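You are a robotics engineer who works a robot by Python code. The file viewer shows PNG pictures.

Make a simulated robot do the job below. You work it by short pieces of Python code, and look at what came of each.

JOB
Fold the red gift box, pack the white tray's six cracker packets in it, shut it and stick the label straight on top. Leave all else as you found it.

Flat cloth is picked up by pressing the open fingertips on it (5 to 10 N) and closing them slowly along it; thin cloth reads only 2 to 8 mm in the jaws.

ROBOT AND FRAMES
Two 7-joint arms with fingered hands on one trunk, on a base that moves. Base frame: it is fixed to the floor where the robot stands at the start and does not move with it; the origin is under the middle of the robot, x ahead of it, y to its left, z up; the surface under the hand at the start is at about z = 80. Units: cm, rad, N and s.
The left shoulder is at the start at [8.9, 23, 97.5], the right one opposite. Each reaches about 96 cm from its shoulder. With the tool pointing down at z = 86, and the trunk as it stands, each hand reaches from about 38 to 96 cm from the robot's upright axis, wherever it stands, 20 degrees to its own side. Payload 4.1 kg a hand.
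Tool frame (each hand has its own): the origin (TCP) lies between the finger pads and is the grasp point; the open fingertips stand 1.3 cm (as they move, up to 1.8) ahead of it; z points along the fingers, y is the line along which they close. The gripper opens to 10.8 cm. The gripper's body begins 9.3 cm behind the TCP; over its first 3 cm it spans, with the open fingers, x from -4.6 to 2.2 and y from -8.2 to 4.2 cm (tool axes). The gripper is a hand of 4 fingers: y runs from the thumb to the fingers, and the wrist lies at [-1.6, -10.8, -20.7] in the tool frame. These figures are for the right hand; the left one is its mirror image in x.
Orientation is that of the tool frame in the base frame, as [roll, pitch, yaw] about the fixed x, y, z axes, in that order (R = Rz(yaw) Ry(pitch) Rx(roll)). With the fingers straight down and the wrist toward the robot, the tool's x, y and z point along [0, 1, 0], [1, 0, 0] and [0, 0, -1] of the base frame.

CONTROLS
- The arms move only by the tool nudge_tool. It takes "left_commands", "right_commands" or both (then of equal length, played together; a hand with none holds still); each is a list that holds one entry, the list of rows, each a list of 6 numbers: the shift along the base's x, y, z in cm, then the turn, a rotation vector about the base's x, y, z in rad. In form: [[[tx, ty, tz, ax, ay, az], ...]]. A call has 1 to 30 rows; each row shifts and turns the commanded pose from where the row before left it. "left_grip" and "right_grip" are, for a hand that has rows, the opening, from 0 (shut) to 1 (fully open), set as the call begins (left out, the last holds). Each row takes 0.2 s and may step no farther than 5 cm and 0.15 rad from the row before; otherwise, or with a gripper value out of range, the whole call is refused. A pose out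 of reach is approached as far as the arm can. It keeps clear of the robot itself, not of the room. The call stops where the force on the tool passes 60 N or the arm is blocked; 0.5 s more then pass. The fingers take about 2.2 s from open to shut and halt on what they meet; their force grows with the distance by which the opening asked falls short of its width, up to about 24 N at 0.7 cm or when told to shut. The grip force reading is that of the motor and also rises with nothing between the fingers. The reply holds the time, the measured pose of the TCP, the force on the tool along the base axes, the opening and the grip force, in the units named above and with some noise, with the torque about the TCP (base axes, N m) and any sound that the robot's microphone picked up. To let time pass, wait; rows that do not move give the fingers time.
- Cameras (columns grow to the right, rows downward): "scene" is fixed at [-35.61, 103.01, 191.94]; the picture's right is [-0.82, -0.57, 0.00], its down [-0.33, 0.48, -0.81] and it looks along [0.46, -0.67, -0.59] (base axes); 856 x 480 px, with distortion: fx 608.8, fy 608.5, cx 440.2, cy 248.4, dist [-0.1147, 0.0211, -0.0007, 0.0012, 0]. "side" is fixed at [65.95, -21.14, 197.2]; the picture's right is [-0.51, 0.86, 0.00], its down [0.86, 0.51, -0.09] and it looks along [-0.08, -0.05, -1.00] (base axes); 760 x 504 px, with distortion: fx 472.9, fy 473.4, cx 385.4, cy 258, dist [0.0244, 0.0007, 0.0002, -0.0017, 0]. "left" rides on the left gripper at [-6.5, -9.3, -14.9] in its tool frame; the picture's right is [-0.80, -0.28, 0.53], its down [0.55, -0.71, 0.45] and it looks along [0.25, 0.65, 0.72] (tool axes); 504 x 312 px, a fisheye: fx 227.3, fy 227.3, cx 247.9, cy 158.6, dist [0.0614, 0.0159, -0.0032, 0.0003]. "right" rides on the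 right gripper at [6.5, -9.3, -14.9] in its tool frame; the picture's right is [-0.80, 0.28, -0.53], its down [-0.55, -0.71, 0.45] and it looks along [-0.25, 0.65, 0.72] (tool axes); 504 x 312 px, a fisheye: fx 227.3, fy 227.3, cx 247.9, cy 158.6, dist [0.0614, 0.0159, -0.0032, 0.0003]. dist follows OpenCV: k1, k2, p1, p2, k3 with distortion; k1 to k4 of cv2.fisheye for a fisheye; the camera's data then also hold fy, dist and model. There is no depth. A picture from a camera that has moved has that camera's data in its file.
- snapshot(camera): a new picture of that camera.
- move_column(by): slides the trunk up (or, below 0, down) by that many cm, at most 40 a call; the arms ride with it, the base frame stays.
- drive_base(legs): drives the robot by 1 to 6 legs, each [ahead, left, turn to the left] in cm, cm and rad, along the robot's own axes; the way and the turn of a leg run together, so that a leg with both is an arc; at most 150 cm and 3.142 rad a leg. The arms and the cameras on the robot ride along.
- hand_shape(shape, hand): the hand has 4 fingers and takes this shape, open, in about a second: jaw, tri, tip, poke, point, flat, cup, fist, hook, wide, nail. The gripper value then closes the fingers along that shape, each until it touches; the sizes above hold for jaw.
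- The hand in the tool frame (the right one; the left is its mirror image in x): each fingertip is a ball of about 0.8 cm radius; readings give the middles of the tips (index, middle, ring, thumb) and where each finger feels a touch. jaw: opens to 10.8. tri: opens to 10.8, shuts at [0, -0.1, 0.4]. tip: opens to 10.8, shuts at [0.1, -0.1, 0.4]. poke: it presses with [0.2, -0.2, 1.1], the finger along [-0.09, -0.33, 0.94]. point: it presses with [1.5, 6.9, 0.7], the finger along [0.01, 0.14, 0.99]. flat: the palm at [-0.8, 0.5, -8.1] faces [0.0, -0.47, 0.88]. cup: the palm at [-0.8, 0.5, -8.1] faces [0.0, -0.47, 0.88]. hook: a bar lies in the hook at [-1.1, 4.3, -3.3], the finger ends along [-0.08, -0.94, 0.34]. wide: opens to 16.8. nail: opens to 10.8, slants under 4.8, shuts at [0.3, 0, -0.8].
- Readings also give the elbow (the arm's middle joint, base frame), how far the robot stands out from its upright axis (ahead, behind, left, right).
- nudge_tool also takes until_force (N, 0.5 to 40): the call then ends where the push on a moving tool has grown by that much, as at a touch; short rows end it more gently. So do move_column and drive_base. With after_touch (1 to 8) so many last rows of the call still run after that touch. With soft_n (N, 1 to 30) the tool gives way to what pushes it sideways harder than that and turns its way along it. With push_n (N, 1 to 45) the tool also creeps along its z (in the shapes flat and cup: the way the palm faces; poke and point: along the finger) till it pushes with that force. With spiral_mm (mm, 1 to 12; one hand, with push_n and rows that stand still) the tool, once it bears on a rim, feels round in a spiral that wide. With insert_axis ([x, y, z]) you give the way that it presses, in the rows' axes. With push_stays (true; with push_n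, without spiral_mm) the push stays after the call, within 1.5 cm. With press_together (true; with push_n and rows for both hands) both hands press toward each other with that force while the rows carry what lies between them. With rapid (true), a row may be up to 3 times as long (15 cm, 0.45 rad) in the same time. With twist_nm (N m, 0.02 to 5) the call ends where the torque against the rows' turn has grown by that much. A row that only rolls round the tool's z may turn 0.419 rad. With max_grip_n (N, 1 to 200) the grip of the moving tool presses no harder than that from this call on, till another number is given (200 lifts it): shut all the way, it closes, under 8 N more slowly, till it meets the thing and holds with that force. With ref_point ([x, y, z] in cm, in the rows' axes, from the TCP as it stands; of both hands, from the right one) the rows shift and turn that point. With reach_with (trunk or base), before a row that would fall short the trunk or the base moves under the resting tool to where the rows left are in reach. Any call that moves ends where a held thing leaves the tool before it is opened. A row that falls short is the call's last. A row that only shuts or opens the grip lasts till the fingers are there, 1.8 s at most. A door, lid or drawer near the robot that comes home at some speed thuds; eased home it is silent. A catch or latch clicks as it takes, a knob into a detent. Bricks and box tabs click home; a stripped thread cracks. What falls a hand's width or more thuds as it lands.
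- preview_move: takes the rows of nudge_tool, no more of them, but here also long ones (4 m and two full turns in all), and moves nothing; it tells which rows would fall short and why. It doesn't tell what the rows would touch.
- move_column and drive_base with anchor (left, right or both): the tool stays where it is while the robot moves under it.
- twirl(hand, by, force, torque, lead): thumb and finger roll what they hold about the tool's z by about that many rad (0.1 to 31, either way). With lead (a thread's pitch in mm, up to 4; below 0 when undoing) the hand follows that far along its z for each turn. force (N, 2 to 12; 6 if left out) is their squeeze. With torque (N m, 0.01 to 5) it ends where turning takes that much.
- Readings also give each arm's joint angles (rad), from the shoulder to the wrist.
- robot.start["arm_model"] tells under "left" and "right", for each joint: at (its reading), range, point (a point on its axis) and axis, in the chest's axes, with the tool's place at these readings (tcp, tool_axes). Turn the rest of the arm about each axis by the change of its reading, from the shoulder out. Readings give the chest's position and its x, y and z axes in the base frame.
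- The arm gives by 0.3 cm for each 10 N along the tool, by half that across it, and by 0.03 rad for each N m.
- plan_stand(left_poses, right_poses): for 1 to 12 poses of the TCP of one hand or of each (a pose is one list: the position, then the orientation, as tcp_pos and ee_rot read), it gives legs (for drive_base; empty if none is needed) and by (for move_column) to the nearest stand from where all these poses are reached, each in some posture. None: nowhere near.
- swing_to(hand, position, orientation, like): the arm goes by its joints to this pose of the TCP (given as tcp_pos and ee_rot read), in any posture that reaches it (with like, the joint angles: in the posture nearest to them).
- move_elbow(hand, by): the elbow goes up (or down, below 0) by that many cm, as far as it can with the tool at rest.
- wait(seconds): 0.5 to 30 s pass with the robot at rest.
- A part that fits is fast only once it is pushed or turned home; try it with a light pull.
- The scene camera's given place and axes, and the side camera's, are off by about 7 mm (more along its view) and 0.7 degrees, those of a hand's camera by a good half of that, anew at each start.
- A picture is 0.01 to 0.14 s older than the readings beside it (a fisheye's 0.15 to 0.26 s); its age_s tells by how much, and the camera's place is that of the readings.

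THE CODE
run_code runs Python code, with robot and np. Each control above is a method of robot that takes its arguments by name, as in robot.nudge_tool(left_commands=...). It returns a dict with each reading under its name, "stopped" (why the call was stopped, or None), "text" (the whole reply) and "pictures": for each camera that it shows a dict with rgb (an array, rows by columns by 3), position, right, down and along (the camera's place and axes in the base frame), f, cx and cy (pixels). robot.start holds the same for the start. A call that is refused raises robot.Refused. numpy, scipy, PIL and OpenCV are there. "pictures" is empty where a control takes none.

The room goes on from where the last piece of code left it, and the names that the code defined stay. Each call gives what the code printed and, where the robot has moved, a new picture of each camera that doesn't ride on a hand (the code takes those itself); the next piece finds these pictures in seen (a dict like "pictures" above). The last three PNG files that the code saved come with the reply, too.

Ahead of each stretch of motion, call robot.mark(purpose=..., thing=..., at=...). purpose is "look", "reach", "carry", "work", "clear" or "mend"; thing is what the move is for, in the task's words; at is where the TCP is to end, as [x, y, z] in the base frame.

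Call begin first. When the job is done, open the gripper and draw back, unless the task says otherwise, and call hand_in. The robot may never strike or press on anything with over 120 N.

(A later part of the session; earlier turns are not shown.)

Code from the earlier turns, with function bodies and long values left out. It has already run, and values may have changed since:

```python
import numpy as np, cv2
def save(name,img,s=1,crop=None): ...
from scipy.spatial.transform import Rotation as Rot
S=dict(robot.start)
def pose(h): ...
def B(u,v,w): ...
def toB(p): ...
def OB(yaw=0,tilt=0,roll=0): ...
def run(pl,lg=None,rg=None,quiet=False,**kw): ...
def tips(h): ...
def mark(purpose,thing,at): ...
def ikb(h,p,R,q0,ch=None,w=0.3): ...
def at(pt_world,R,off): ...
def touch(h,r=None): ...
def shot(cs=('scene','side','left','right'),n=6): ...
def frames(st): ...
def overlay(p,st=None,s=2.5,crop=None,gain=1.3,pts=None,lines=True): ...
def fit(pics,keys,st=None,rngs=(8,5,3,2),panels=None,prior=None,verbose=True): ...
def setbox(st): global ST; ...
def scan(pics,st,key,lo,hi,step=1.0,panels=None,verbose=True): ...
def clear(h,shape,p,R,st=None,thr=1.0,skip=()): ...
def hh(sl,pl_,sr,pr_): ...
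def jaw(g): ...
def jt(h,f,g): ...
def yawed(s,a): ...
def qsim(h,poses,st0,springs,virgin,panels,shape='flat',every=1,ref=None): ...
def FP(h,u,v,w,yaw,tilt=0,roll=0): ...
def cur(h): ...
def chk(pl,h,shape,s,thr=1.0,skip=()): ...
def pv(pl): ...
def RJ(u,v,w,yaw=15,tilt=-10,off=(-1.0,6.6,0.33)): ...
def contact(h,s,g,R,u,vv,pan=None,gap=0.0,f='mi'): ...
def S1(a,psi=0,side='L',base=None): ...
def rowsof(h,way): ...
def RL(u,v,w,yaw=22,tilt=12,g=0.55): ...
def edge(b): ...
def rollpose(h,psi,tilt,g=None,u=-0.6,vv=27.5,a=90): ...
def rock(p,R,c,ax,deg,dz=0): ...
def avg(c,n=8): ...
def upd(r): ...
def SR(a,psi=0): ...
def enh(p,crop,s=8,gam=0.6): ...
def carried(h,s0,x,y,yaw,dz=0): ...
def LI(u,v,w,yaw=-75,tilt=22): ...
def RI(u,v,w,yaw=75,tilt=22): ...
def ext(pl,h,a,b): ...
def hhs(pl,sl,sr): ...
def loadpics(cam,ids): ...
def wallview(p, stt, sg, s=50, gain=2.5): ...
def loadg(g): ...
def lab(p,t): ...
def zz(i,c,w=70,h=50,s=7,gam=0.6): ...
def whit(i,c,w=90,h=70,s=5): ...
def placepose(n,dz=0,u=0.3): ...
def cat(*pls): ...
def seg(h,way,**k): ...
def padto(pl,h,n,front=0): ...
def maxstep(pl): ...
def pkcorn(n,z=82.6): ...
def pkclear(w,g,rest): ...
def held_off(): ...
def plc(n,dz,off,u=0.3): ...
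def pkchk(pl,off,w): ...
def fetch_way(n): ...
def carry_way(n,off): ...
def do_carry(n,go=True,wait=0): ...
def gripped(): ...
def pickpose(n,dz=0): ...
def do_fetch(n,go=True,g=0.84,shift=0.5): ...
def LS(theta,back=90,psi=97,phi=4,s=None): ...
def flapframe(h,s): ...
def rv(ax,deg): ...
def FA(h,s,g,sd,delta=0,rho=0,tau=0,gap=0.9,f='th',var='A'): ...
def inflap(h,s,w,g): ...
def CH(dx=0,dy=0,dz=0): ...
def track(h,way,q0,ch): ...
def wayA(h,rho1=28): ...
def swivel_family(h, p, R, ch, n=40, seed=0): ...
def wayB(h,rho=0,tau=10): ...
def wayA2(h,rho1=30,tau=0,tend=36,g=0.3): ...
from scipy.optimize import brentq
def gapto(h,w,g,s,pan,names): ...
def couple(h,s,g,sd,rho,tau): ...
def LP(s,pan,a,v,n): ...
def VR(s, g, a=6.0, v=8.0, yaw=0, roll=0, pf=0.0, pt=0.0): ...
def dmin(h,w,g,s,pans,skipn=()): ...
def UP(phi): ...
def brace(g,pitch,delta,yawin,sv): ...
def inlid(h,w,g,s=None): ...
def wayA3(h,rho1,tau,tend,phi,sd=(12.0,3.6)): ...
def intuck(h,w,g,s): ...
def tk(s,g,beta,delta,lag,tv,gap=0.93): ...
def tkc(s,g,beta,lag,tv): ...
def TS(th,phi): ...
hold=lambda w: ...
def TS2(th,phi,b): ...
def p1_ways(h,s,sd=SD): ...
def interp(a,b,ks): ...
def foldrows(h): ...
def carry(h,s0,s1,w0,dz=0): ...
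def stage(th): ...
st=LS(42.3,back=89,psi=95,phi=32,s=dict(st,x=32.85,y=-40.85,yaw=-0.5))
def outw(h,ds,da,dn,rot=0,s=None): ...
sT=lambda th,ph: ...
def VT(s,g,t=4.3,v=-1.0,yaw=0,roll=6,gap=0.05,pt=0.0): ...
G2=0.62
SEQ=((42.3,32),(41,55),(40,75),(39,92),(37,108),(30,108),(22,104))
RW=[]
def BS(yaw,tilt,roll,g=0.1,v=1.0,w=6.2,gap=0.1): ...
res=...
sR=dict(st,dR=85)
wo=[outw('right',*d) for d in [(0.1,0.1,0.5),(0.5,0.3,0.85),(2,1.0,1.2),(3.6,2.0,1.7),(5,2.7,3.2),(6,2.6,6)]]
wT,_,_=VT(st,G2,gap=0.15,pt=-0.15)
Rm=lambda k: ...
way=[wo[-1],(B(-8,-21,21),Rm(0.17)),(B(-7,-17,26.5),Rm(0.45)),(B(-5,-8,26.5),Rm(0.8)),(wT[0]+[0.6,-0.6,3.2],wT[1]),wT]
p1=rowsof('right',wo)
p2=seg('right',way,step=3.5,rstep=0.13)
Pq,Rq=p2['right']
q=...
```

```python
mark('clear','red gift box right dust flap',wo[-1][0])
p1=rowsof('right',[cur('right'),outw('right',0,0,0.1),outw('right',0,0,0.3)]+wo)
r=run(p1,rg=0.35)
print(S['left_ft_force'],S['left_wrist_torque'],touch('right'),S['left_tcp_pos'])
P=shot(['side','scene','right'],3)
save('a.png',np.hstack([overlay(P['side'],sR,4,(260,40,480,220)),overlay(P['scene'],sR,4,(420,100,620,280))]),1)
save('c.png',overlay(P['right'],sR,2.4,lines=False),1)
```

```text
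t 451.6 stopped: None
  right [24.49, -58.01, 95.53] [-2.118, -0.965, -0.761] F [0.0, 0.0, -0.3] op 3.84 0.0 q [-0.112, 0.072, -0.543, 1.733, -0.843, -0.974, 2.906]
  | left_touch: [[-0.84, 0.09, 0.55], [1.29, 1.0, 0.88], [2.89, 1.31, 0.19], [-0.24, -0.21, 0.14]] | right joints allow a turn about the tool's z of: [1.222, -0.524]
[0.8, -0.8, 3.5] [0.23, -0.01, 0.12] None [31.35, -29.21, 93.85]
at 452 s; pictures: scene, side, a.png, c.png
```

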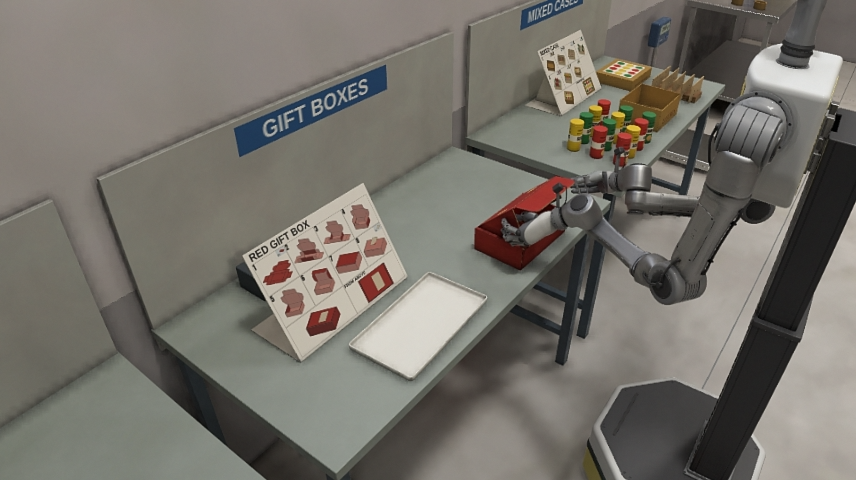

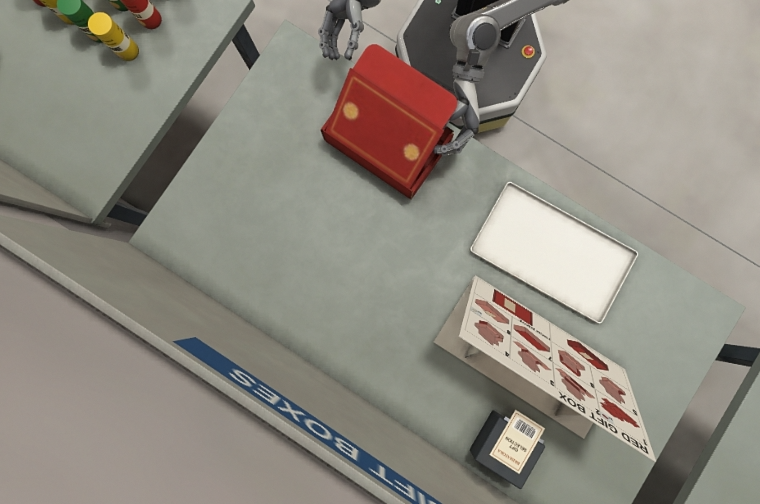

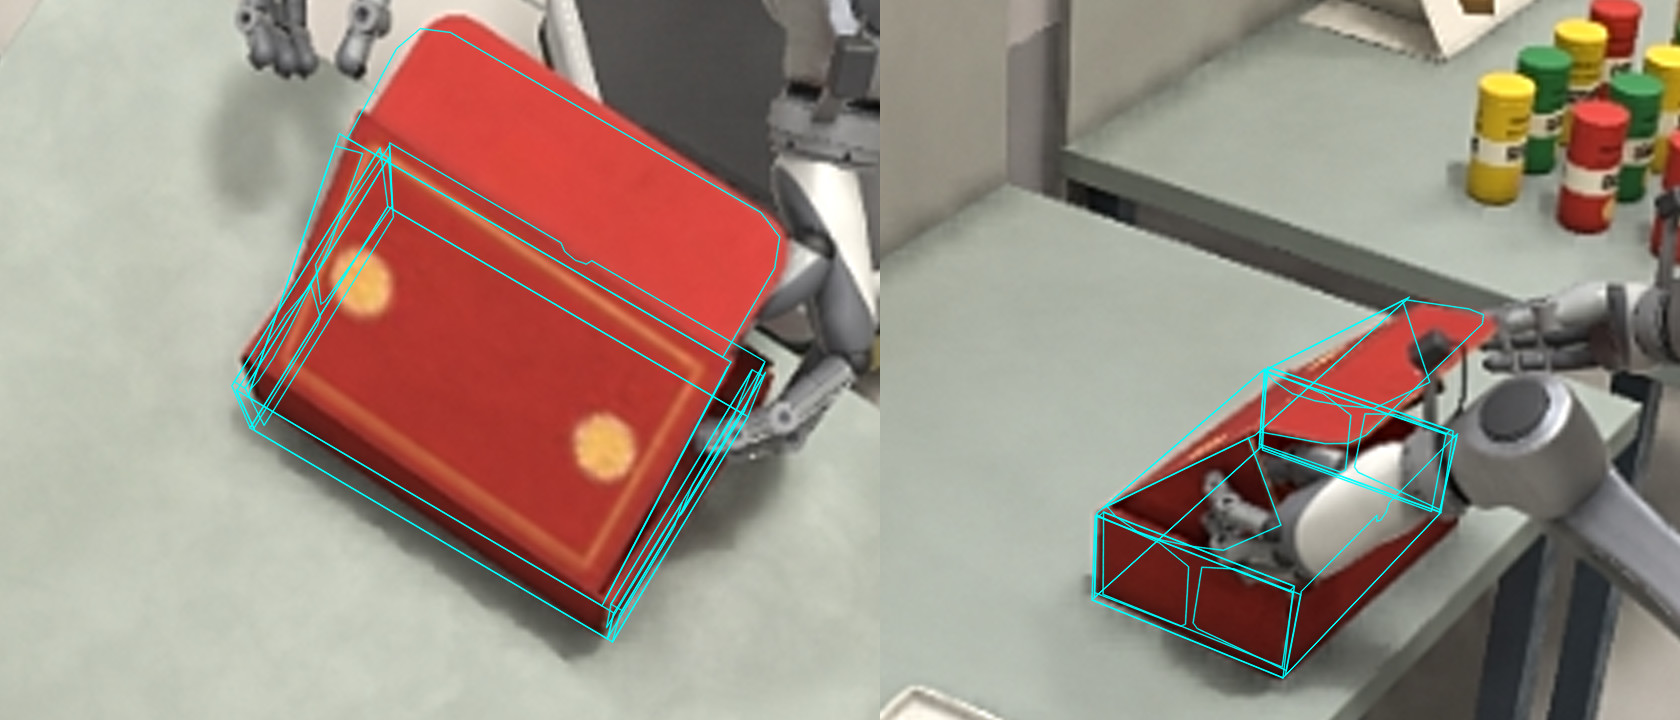

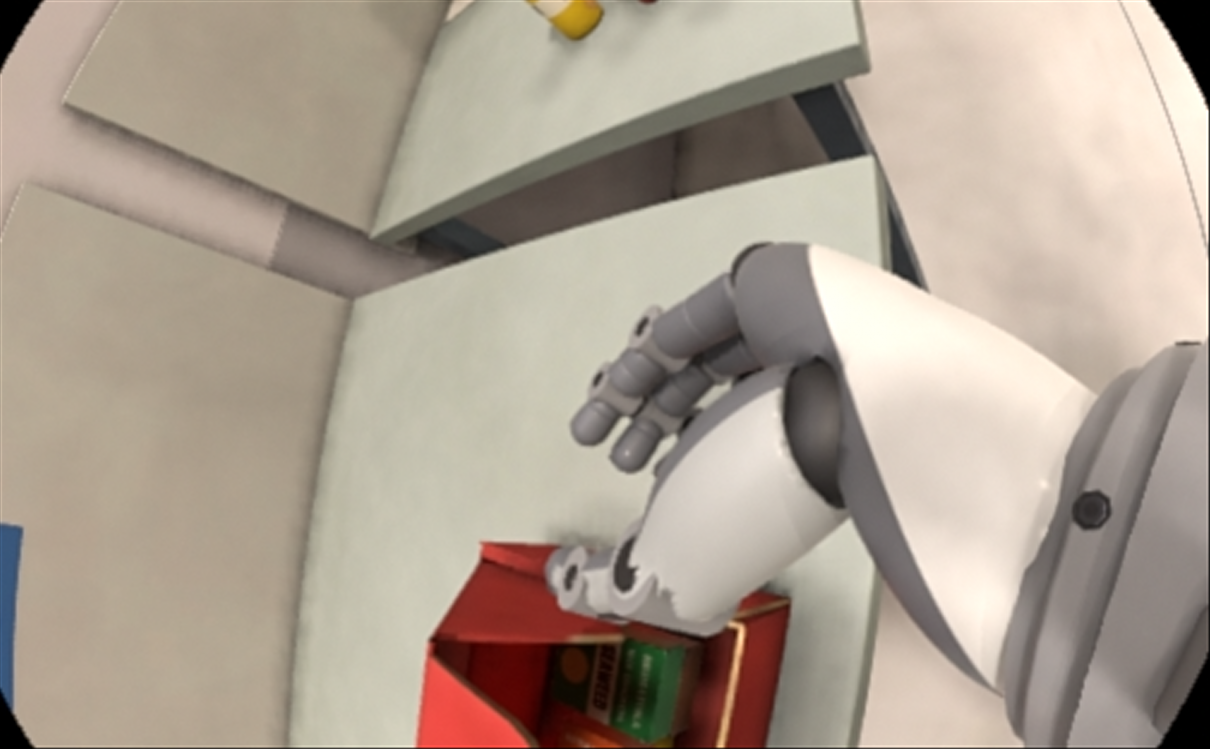

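```python
P.update(shot(['left'],3))
s=dict(sR,x=32.0,y=-41.0,yaw=-4.5)
for it in range(2):
    for k,lo,hi,stp in (('yaw',-8,-1,0.25),('x',31,33,0.1),('y',-42,-40,0.1)): s=scan([P['side'],P['scene']],s,k,lo,hi,stp,panels=['lid','tuck','back','oL','front'],verbose=it)
s=fit([P['side'],P['scene'],P['right']],['x','y','yaw','lid'],s,rngs=(3,2,2),panels=['back','lid','tuck','oL','sL','front','sR'])
print(180-s['back']-s['lid'])
o,es,a,n=flapframe('left',s); print(np.round((tips('left')-o)@np.c_[es,a,n],2).tolist())
save('a.png',np.hstack([overlay(P['side'],s,5,(300,35,470,210),gain=1.5),overlay(P['scene'],s,7,(460,155,600,280),gain=1.8)]),1)
save('c.png',np.vstack([overlay(P['left'],s,2.2),overlay(P['right'],s,2.2)]),1)
```

```text
yaw best -4.25 per cam {'side': np.float64(-4.25), 'scene': np.float64(-4.5)}
x best 31.9 per cam {'side': np.float64(31.9), 'scene': np.float64(32.1)}
y best -40.9 per cam {'side': np.float64(-40.9), 'scene': np.float64(-40.9)}
[100, 136, 20] {'x': np.float64(32.06), 'y': np.float64(-40.72), 'yaw': np.float64(-3.57), 'lid': np.float64(48.29)} res 0.68
42.706076560939806
[[11.13, 1.65, -0.36], [10.25, 3.41, -0.34], [9.79, 5.37, -0.28], [11.44, 2.08, 1.08]]
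at 452 s; pictures: a.png, c.png
```

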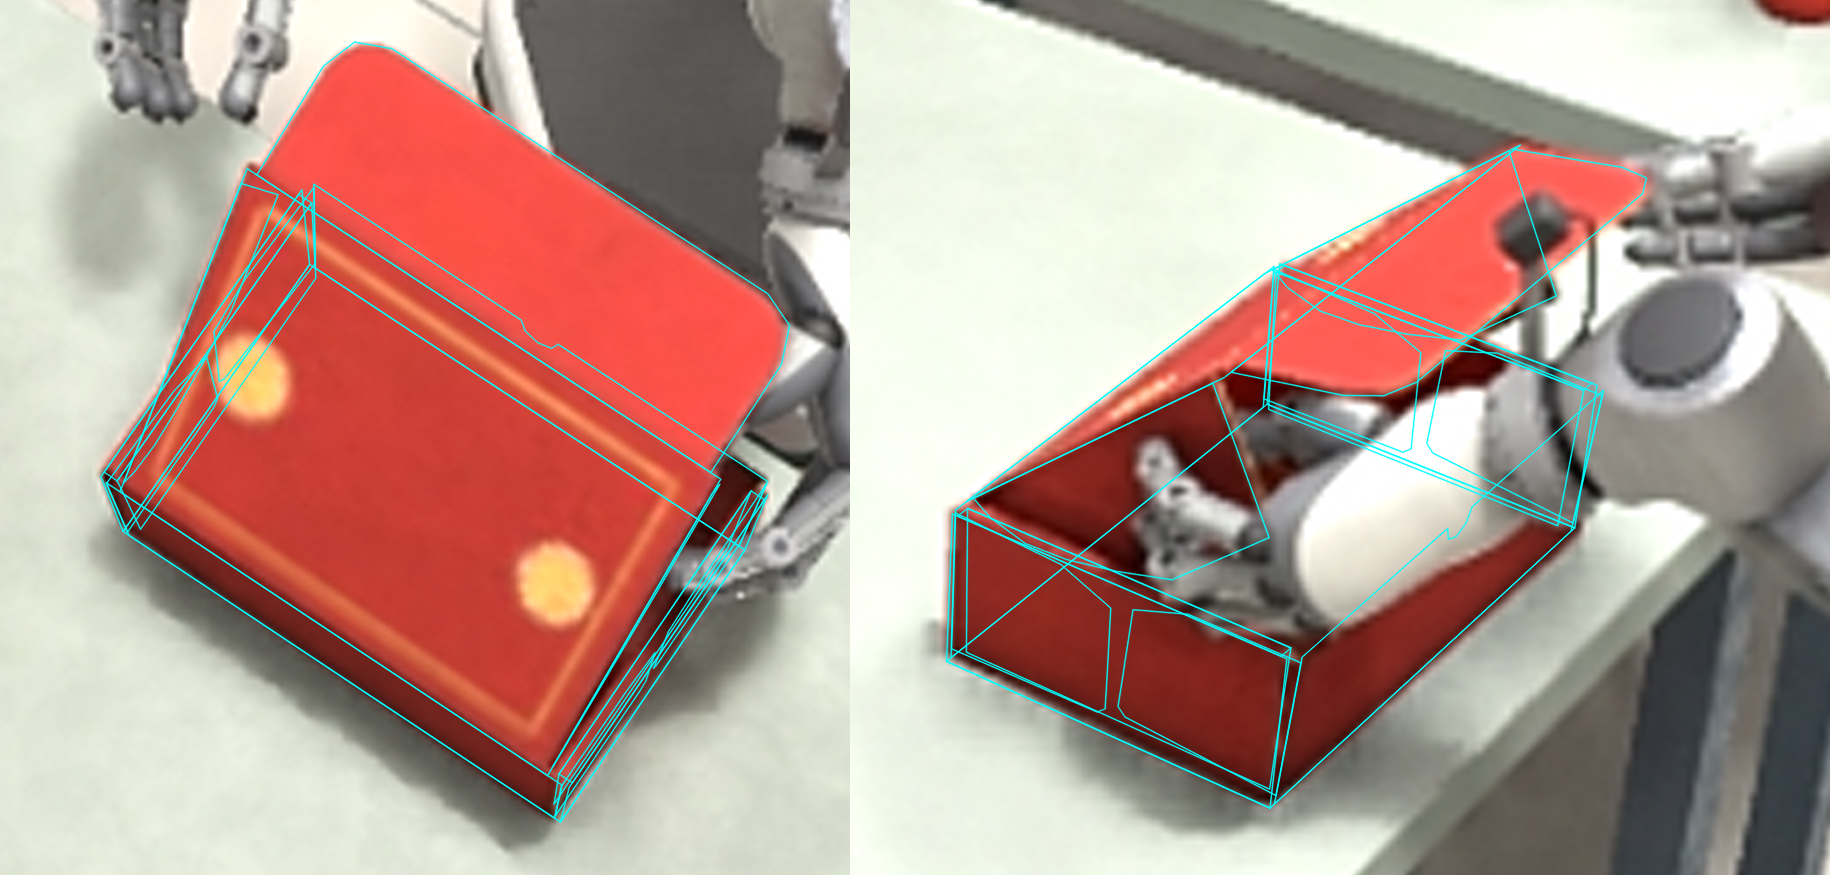

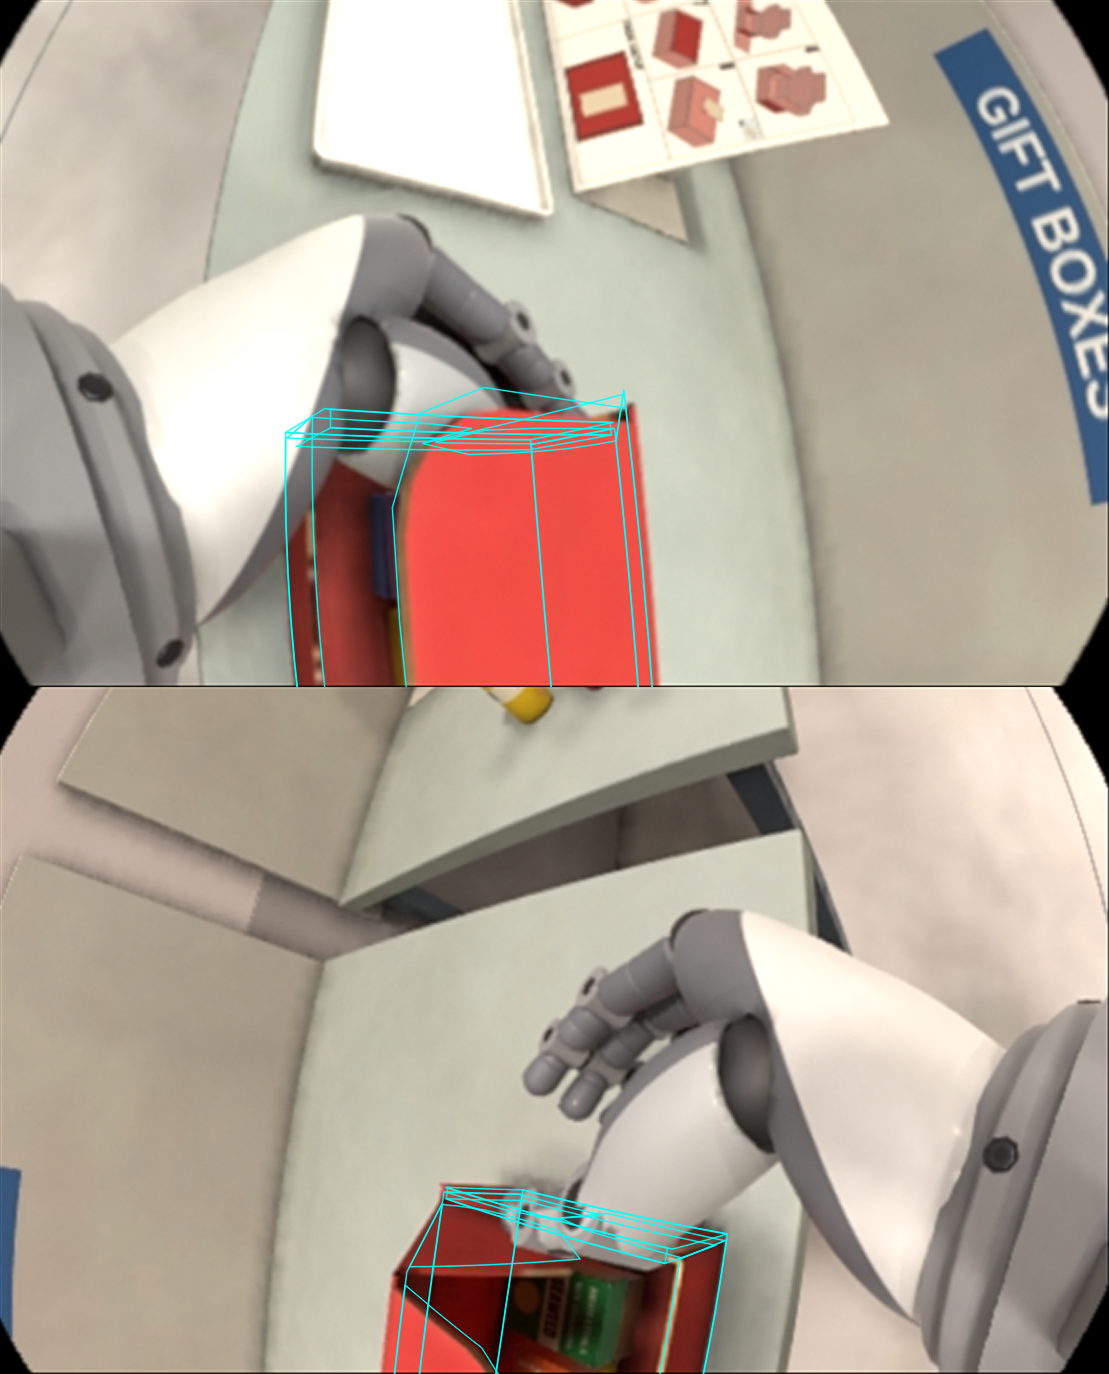

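```python
st=LS(43.3,back=89,psi=88,phi=32,s=dict(st,x=32.05,y=-40.85,yaw=-4.1)); st['dL']=93; setbox(st)
wT,tl,a=VT(st,G2,gap=0.0,pt=0.0); print(tl,a)
w0=cur('right'); Rm=lambda k: interp(w0,wT,[k])[0][1]
up=-wT[1][:,2]
way=[w0,(w0[0]+[-0.3,-3.3,5.6],Rm(0.17)),(B(-7,-17,26.8),Rm(0.45)),(B(-5,-8,26.8),Rm(0.8)),(wT[0]+3.8*up+[0,-0.6,0],wT[1]),(wT[0]+1.3*up,wT[1])]
p2=seg('right',way,step=3.5,rstep=0.13); print(maxstep(p2))
chk(p2,'right',jaw(G2),st,2.0)
print(min(hh(jaw(0.05),cur('left'),jaw(G2),(p,R_.as_matrix()))[2] for p,R_ in zip(*p2['right'])))
if pv(p2):
    mark('reach','red gift box lid and its tuck',wT[0])
    r=run(p2,rg=G2)
    print(S['left_ft_force'],S['right_fingertips'])
    P=shot(['side','scene','right'],3)
    save('a.png',np.hstack([overlay(P['side'],st,4,(260,20,480,200)),overlay(P['scene'],st,4,(420,100,620,280))]),1)
    save('c.png',overlay(P['right'],st,2.6),1)
```

```text
-25.392006135949927 3.777941367268525
{'right': (2.73, 0.127, 19)}
  19 miT-lid 1.2, thT-tuck 1.2, ixT-lid 1.4, riT-lid 1.5
9.1
19 rows: every row is in reach
right fingertips at the last pose, as now bent (base frame): [[31.0, -40.3, 99.3], [30.8, -42.1, 99.2], [30.9, -44.0, 99.3], [26.1, -41.3, 101.6]]
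t 456.6 stopped: None
  right [28.68, -41.18, 100.66] [-2.699, -0.108, 1.497] F [0.3, -0.3, 1.1] op 6.56 0.1 q [0.883, 0.363, -0.991, 1.607, 0.777, -1.553, 1.269]
  | left_touch: [[-0.8, 0.01, 0.55], [1.33, 0.87, 0.96], [2.87, 1.12, 0.11], [-0.26, -0.19, 0.1]] | right joints allow a turn about the tool's z of: [1.571, -2.094]
[0.4, 0.1, 1.4] [[0.75, 4.05, 0.45], [-0.95, 4.06, 0.41], [-2.77, 4.05, -0.03], [-0.43, -4.08, 0.28]]
at 457 s; pictures: scene, side, a.png, c.png
```

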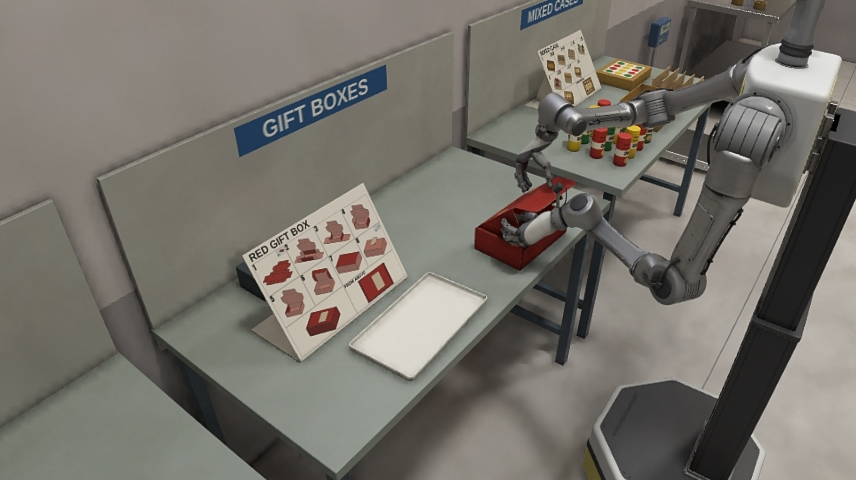

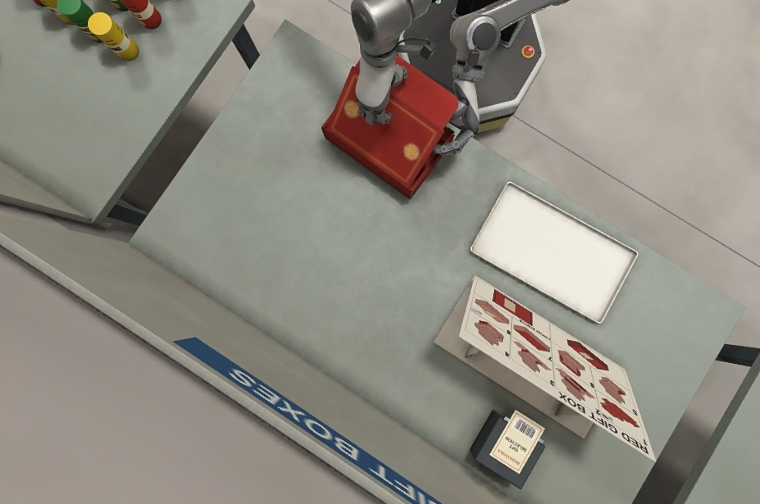

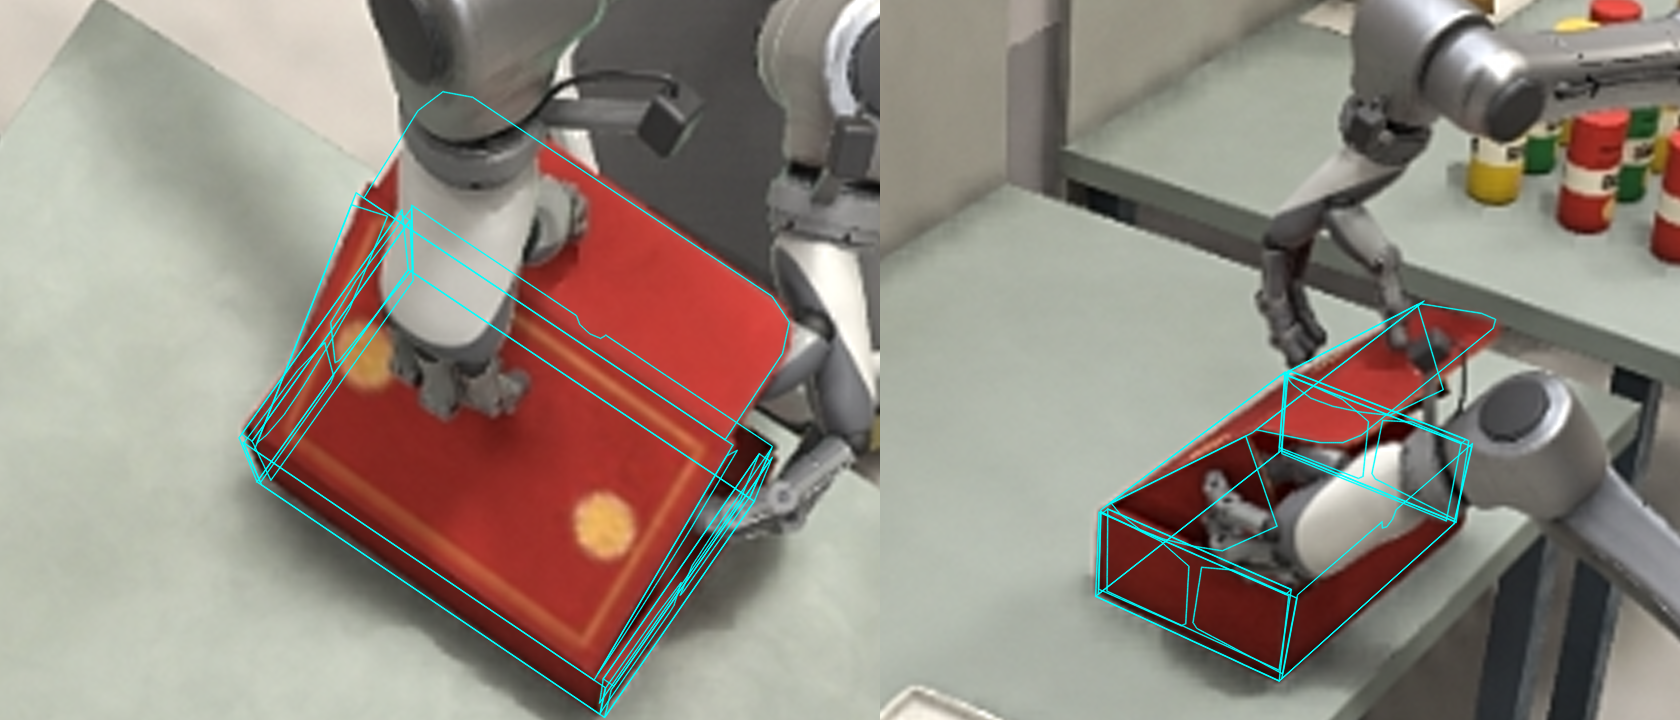

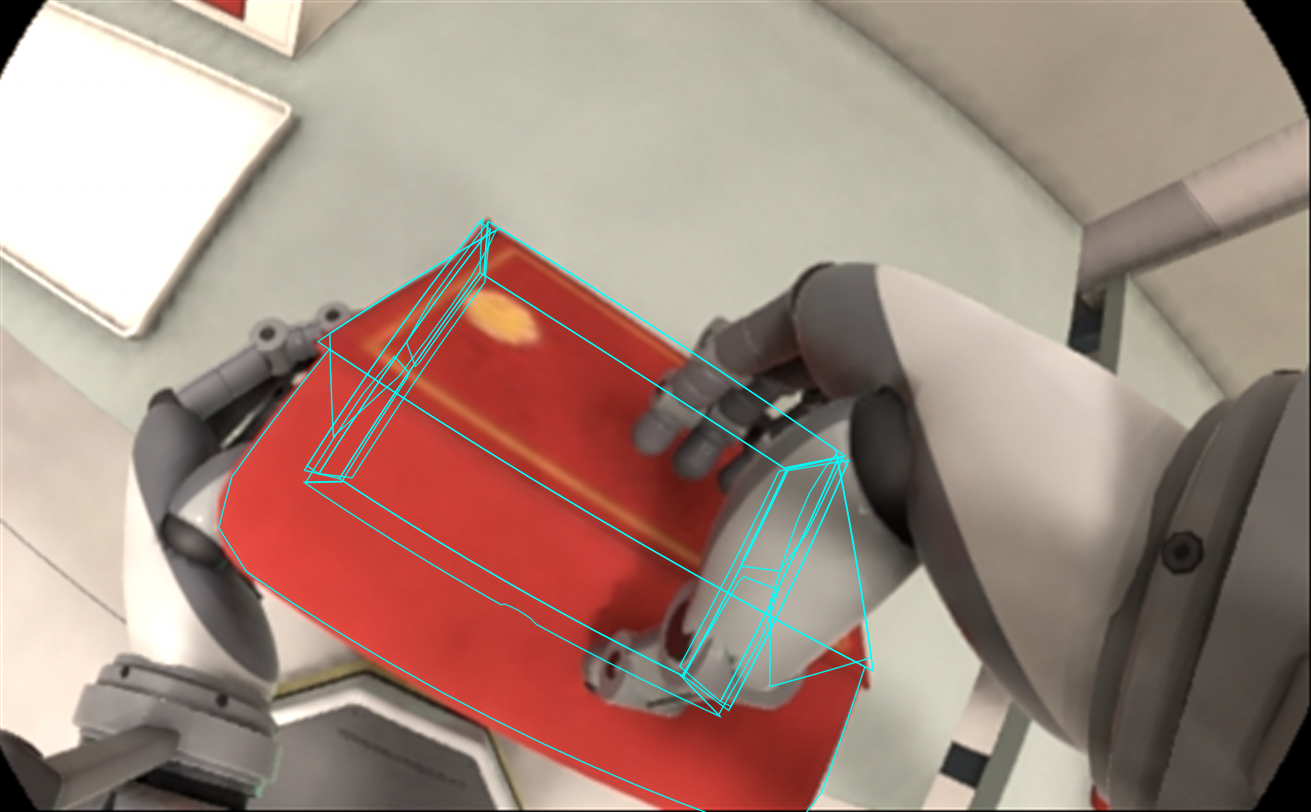

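```python
s=dict(st)
for it in range(2):
    for k,lo,hi,stp in (('yaw',-8,-2,0.25),('x',31,33,0.1),('y',-42,-40,0.1)): s=scan([P['side'],P['scene']],s,k,lo,hi,stp,panels=['lid','tuck','back','oL','front'],verbose=it)
s=fit([P['side'],P['scene'],P['right']],['x','y','yaw','lid','tuck'],s,rngs=(3,2,2),panels=['back','lid','tuck','oL','sL','front'])
print(180-s['back']-s['lid'])
st=dict(st,x=s['x'],y=s['y'],yaw=s['yaw']); setbox(st)
print(inlid('right',pose('right'),G2), intuck('right',pose('right'),G2,st)['th'])
wT,tl,a=VT(st,G2,gap=0.0,pt=0.0)
wE=(wT[0]+0.35*wT[1][:,2],wT[1])
pl=rowsof('right',interp(cur('right'),wE,[0.3,0.6,0.8,1.0]))
r=run(pl,until_force=3)
print(S['left_ft_force'],touch('right'),inlid('right',pose('right'),G2), intuck('right',pose('right'),G2,st)['th'])
```

```text
yaw best -5.5 per cam {'side': np.float64(-5.75), 'scene': np.float64(-5.0)}
x best 31.6 per cam {'side': np.float64(31.6), 'scene': np.float64(31.8)}
y best -40.8 per cam {'side': np.float64(-40.9), 'scene': np.float64(-40.8)}
[63, 133, 66] {'x': np.float64(31.65), 'y': np.float64(-40.81), 'yaw': np.float64(-5.54), 'lid': np.float64(46.94), 'tuck': np.float64(35.29)} res 0.39
44.05725306753301
{'ix': [13.11, 0.55, -2.38], 'mi': [12.94, -1.34, -2.26], 'ri': [12.9, -3.16, -2.53], 'th': [20.86, -1.3, 0.1]} [3.71, -1.3, -2.2]
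t 458.1 stopped: stopped in row 4 (right hand): the force on the tool changed by as much as was asked; the commanded pose now lies on the row's line, as far along as the tool got
  right [27.95, -40.92, 99.68] [-2.697, -0.107, 1.485] F [-0.3, -0.7, -0.2] op 6.57 0.2 q [0.869, 0.365, -1.014, 1.621, 0.763, -1.543, 1.3]
  | left_touch: [[-0.85, 0.09, 0.42], [1.29, 0.76, 0.84], [2.88, 1.05, 0.13], [-0.27, -0.19, 0.12]] | right joints allow a turn about the tool's z of: [1.571, -2.094] | stopped in row 4 (right hand): the force on the tool changed by as much as was asked; the commanded pose now lies on the row's line, as far along as the tool got
[1.9, -0.7, 1.5] None {'ix': [12.97, 0.7, -1.15], 'mi': [12.82, -1.19, -1.02], 'ri': [12.8, -3.02, -1.27], 'th': [20.74, -1.06, 1.33]} [4.26, -1.06, -1.09]
at 458 s; pictures: scene, side
```

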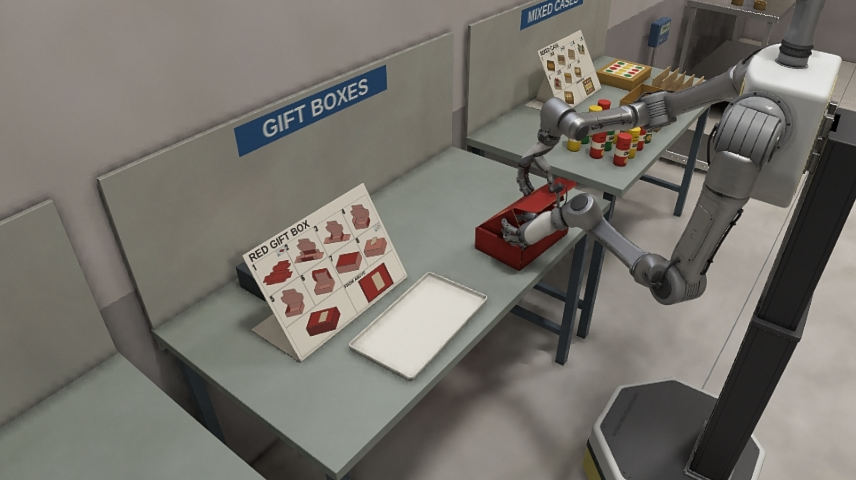

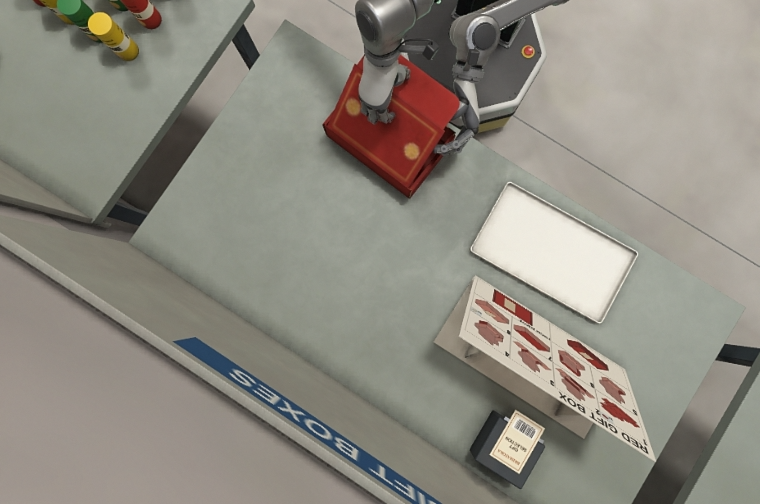

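```python
P=shot(['side','scene','right','left'],3)
def refit(s,P,keys=('x','y','yaw','lid','tuck'),cams=('side','scene','right'),panels=['back','lid','tuck','oL','sL','front'],pre=True):
    s=dict(s)
    if pre:
      for it in range(2):
        for k,d,stp in (('yaw',3,0.25),('x',1,0.1),('y',0.8,0.1)): s=scan([P['side'],P['scene']],s,k,s[k]-d,s[k]+d,stp,panels=panels,verbose=False)
    s=fit([P[c] for c in cams],list(keys),s,rngs=(3,2,2),panels=panels); print('theta',round(180-s['back']-s['lid'],1)); return s
s=refit(dict(st,lid=47,tuck=35),P)
for ps in (88,91,94):
    s['dL']=ps; o,es,a,n=flapframe('left',s); print(ps,np.round((tips('left')-o)@np.c_[es,a,n],2).tolist())
save('a.png',np.hstack([overlay(P['side'],s,5,(300,35,470,210),gain=1.5),overlay(P['scene'],s,7,(460,155,600,280),gain=1.8)]),1)
save('c.png',np.vstack([overlay(P['left'],s,2.2),overlay(P['right'],s,2.2)]),1)
```

```text
[55, 143, 66] {'x': np.float64(31.2), 'y': np.float64(-40.77), 'yaw': np.float64(-7.02), 'lid': np.float64(46.79), 'tuck': np.float64(35.38)} res 0.3
theta 44.2
88 [[11.01, 1.7, -0.22], [10.21, 3.69, 0.14], [9.66, 5.44, 0.54], [11.24, 2.12, 1.28]]
91 [[11.01, 1.69, -0.31], [10.21, 3.69, -0.05], [9.66, 5.46, 0.25], [11.24, 2.19, 1.17]]
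94 [[11.01, 1.67, -0.39], [10.21, 3.68, -0.24], [9.66, 5.47, -0.03], [11.24, 2.25, 1.05]]
at 458 s; pictures: a.png, c.png
```

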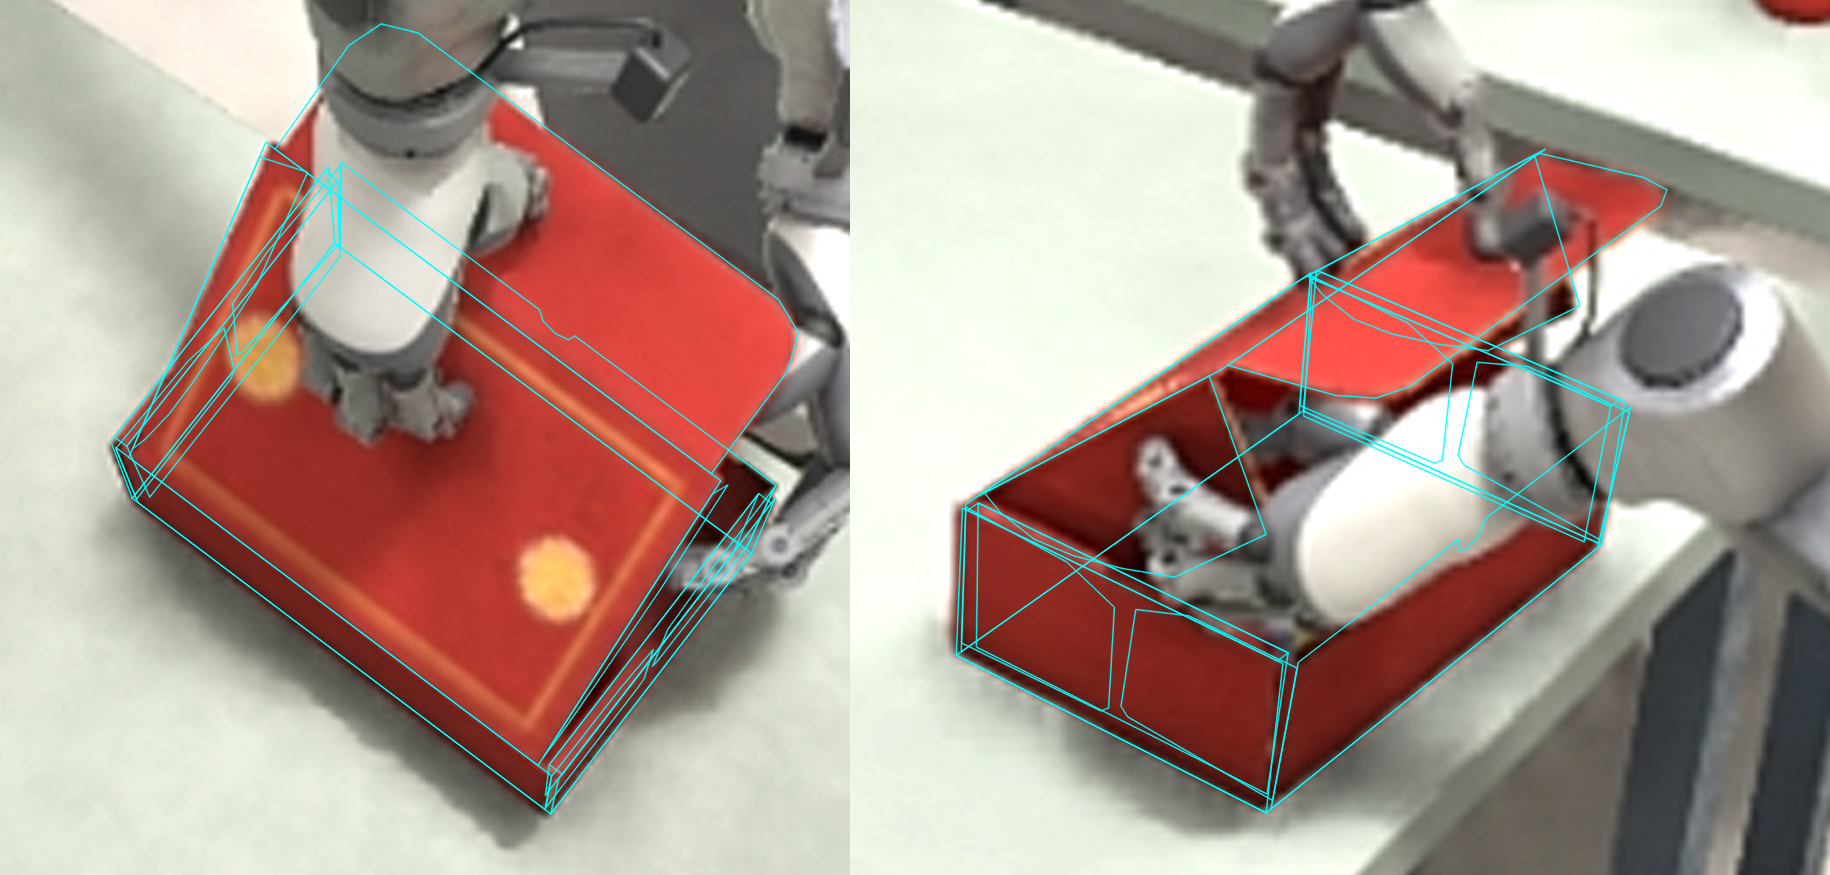

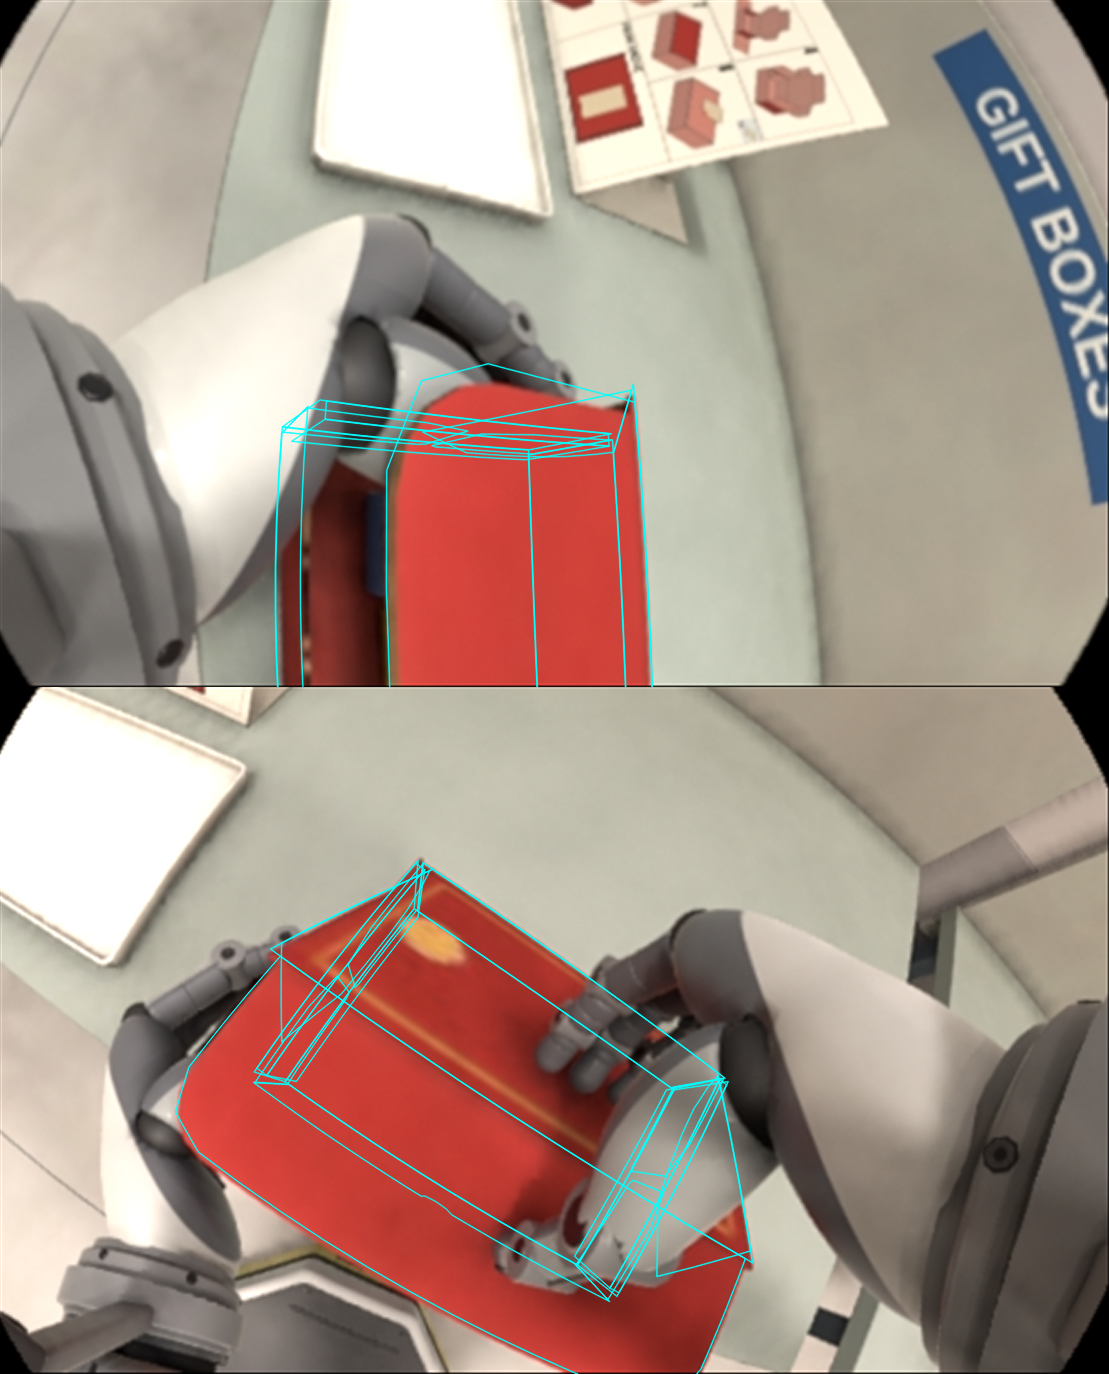

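```python
st=dict(s,dL=96,dR=86); setbox(st); sL=dict(st,dL=85)
wo=[cur('left')]+[outw('left',*d) for d in [(0,0,0.15),(0,0,0.4),(0.1,0.1,0.8),(0.5,0.3,1.2),(2,1.0,1.6),(3.6,2.0,2.1),(5,2.7,3.6),(6,2.6,6.3)]]
for w in wo: print(toB(w[0]).round(1),clear('left',jaw(0.35),w[0],w[1],sL,0.8))
wB,k=BS(72,-45,0,g=0.1); print(k,toB(wB[0]),np.degrees(Rot.from_matrix(wB[1]@wo[-1][1].T).as_rotvec()).round())
Rm=lambda k: interp(wo[-1],wB,[k])[0][1]
wpre=(B(-7,21.5,19.5),Rm(0.45))
p1=rowsof('left',wo); p2=seg('left',[wo[-1],wpre],step=3,rstep=0.13); print(maxstep(p2))
chk(p2,'left',jaw(0.35),sL,2.5); pl=cat(p1,p2); pv(pl)
for dx in (0,5,10,15): print(dx,toB(wpre[0]+[dx,0,0]).round(1),clear('left',jaw(0.35),wpre[0]+[dx,0,0],wpre[1],sL,5),hh(jaw(0.35),(wpre[0]+[dx,0,0],wpre[1]),jaw(G2),cur('right')))
```

```text
[-1.2 11.6 13.8] riT-dL -0.8, miT-dL 0.1, th0-tuck 0.3, palm0-tuck 0.6
[-1.2 11.7 13.8] riT-dL -0.6, miT-dL 0.2, th0-tuck 0.4, palm0-tuck 0.6
[-1.2 12.  13.8] riT-dL -0.4, th0-tuck 0.4, miT-dL 0.5, palm0-tuck 0.7
[-1.4 12.3 13.7] riT-dL 0.0, th0-tuck 0.5
[-1.8 12.7 13.8] riT-dL 0.4, th0-tuck 0.6
[-3.4 13.  14.3] th0-tuck 0.6, riT-dL 0.6
[-5.3 13.4 14.7] thT-dL 0.8, th0-tuck 0.8
[-6.9 14.9 15.1] 
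[-7.7 17.6 15.6] 
ri [11.84125005 -0.7630331   7.14398755] [  4.  59. -55.]
{'left': (1.07, 0.122, 7)}
16 rows: every row is in reach
left fingertips at the last pose, as now bent (base frame): [[27.9, -18.3, 99.5], [26.3, -17.9, 98.2], [24.8, -17.6, 97.1], [26.7, -19.3, 99.8]]
0 [-7.  21.5 19.5]  ('camT', 'camT', 15.7)
5 [-2.  22.1 19.5]  ('camT', 'camT', 15.5)
10 [ 2.9 22.7 19.5]  ('wristT', 'camT', 14.5)
15 [ 7.9 23.3 19.5]  ('wristT', 'camT', 14.3)
at 458 s; pictures: scene, side
```

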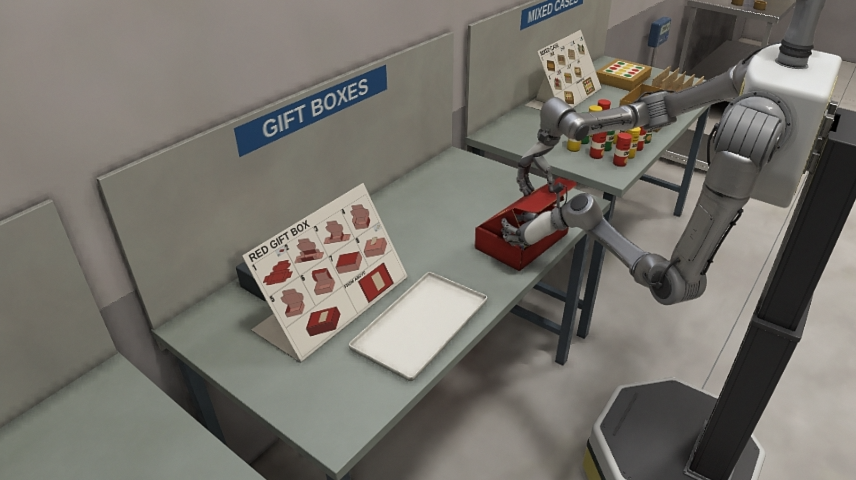

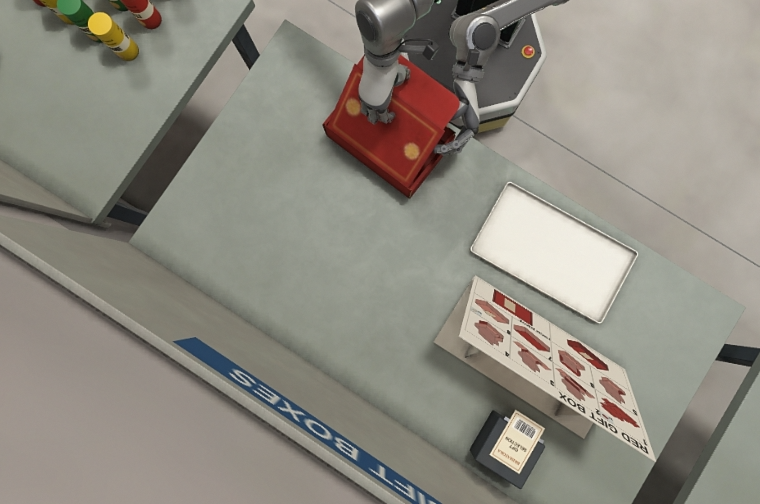

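```python
mark('clear','red gift box left dust flap',wpre[0])
r=run(pl,lg=0.35)
print(S['right_ft_force'],touch('right'),S['right_tcp_pos'],S['left_elbow'])
P=shot(['side','scene','right','left'],3)
s=refit(sL,P)
save('a.png',np.hstack([overlay(P['side'],s,5,(300,35,470,210),gain=1.5),overlay(P['scene'],s,7,(460,155,600,280),gain=1.8)]),1)
save('c.png',np.vstack([overlay(P['left'],s,2.2),overlay(P['right'],s,2.2)]),1)
```

```text
t 462.9 stopped: None
  left [26.77, -18.53, 99.48] [-2.427, 0.568, -3.066] F [-1.1, 1.0, -0.3] op 3.93 0.1 q [0.133, 0.489, -0.422, 2.054, 0.215, -1.433, 2.248]
  | right_touch: [-, [-1.35, 4.11, 1.29], -, -] | left joints allow a turn about the tool's z of: [6.283, -1.047]
[1.1, 0.4, 1.3] [None, [0.06, -1.36, 16.73], None, None] [28.03, -40.83, 99.78] [-17.34, -1.57, 107.56]
[70, 141, 63] {'x': np.float64(31.19), 'y': np.float64(-40.76), 'yaw': np.float64(-7.27), 'lid': np.float64(47.07), 'tuck': np.float64(38.56)} res 0.19
theta 43.9
at 463 s; pictures: scene, side, a.png, c.png
```

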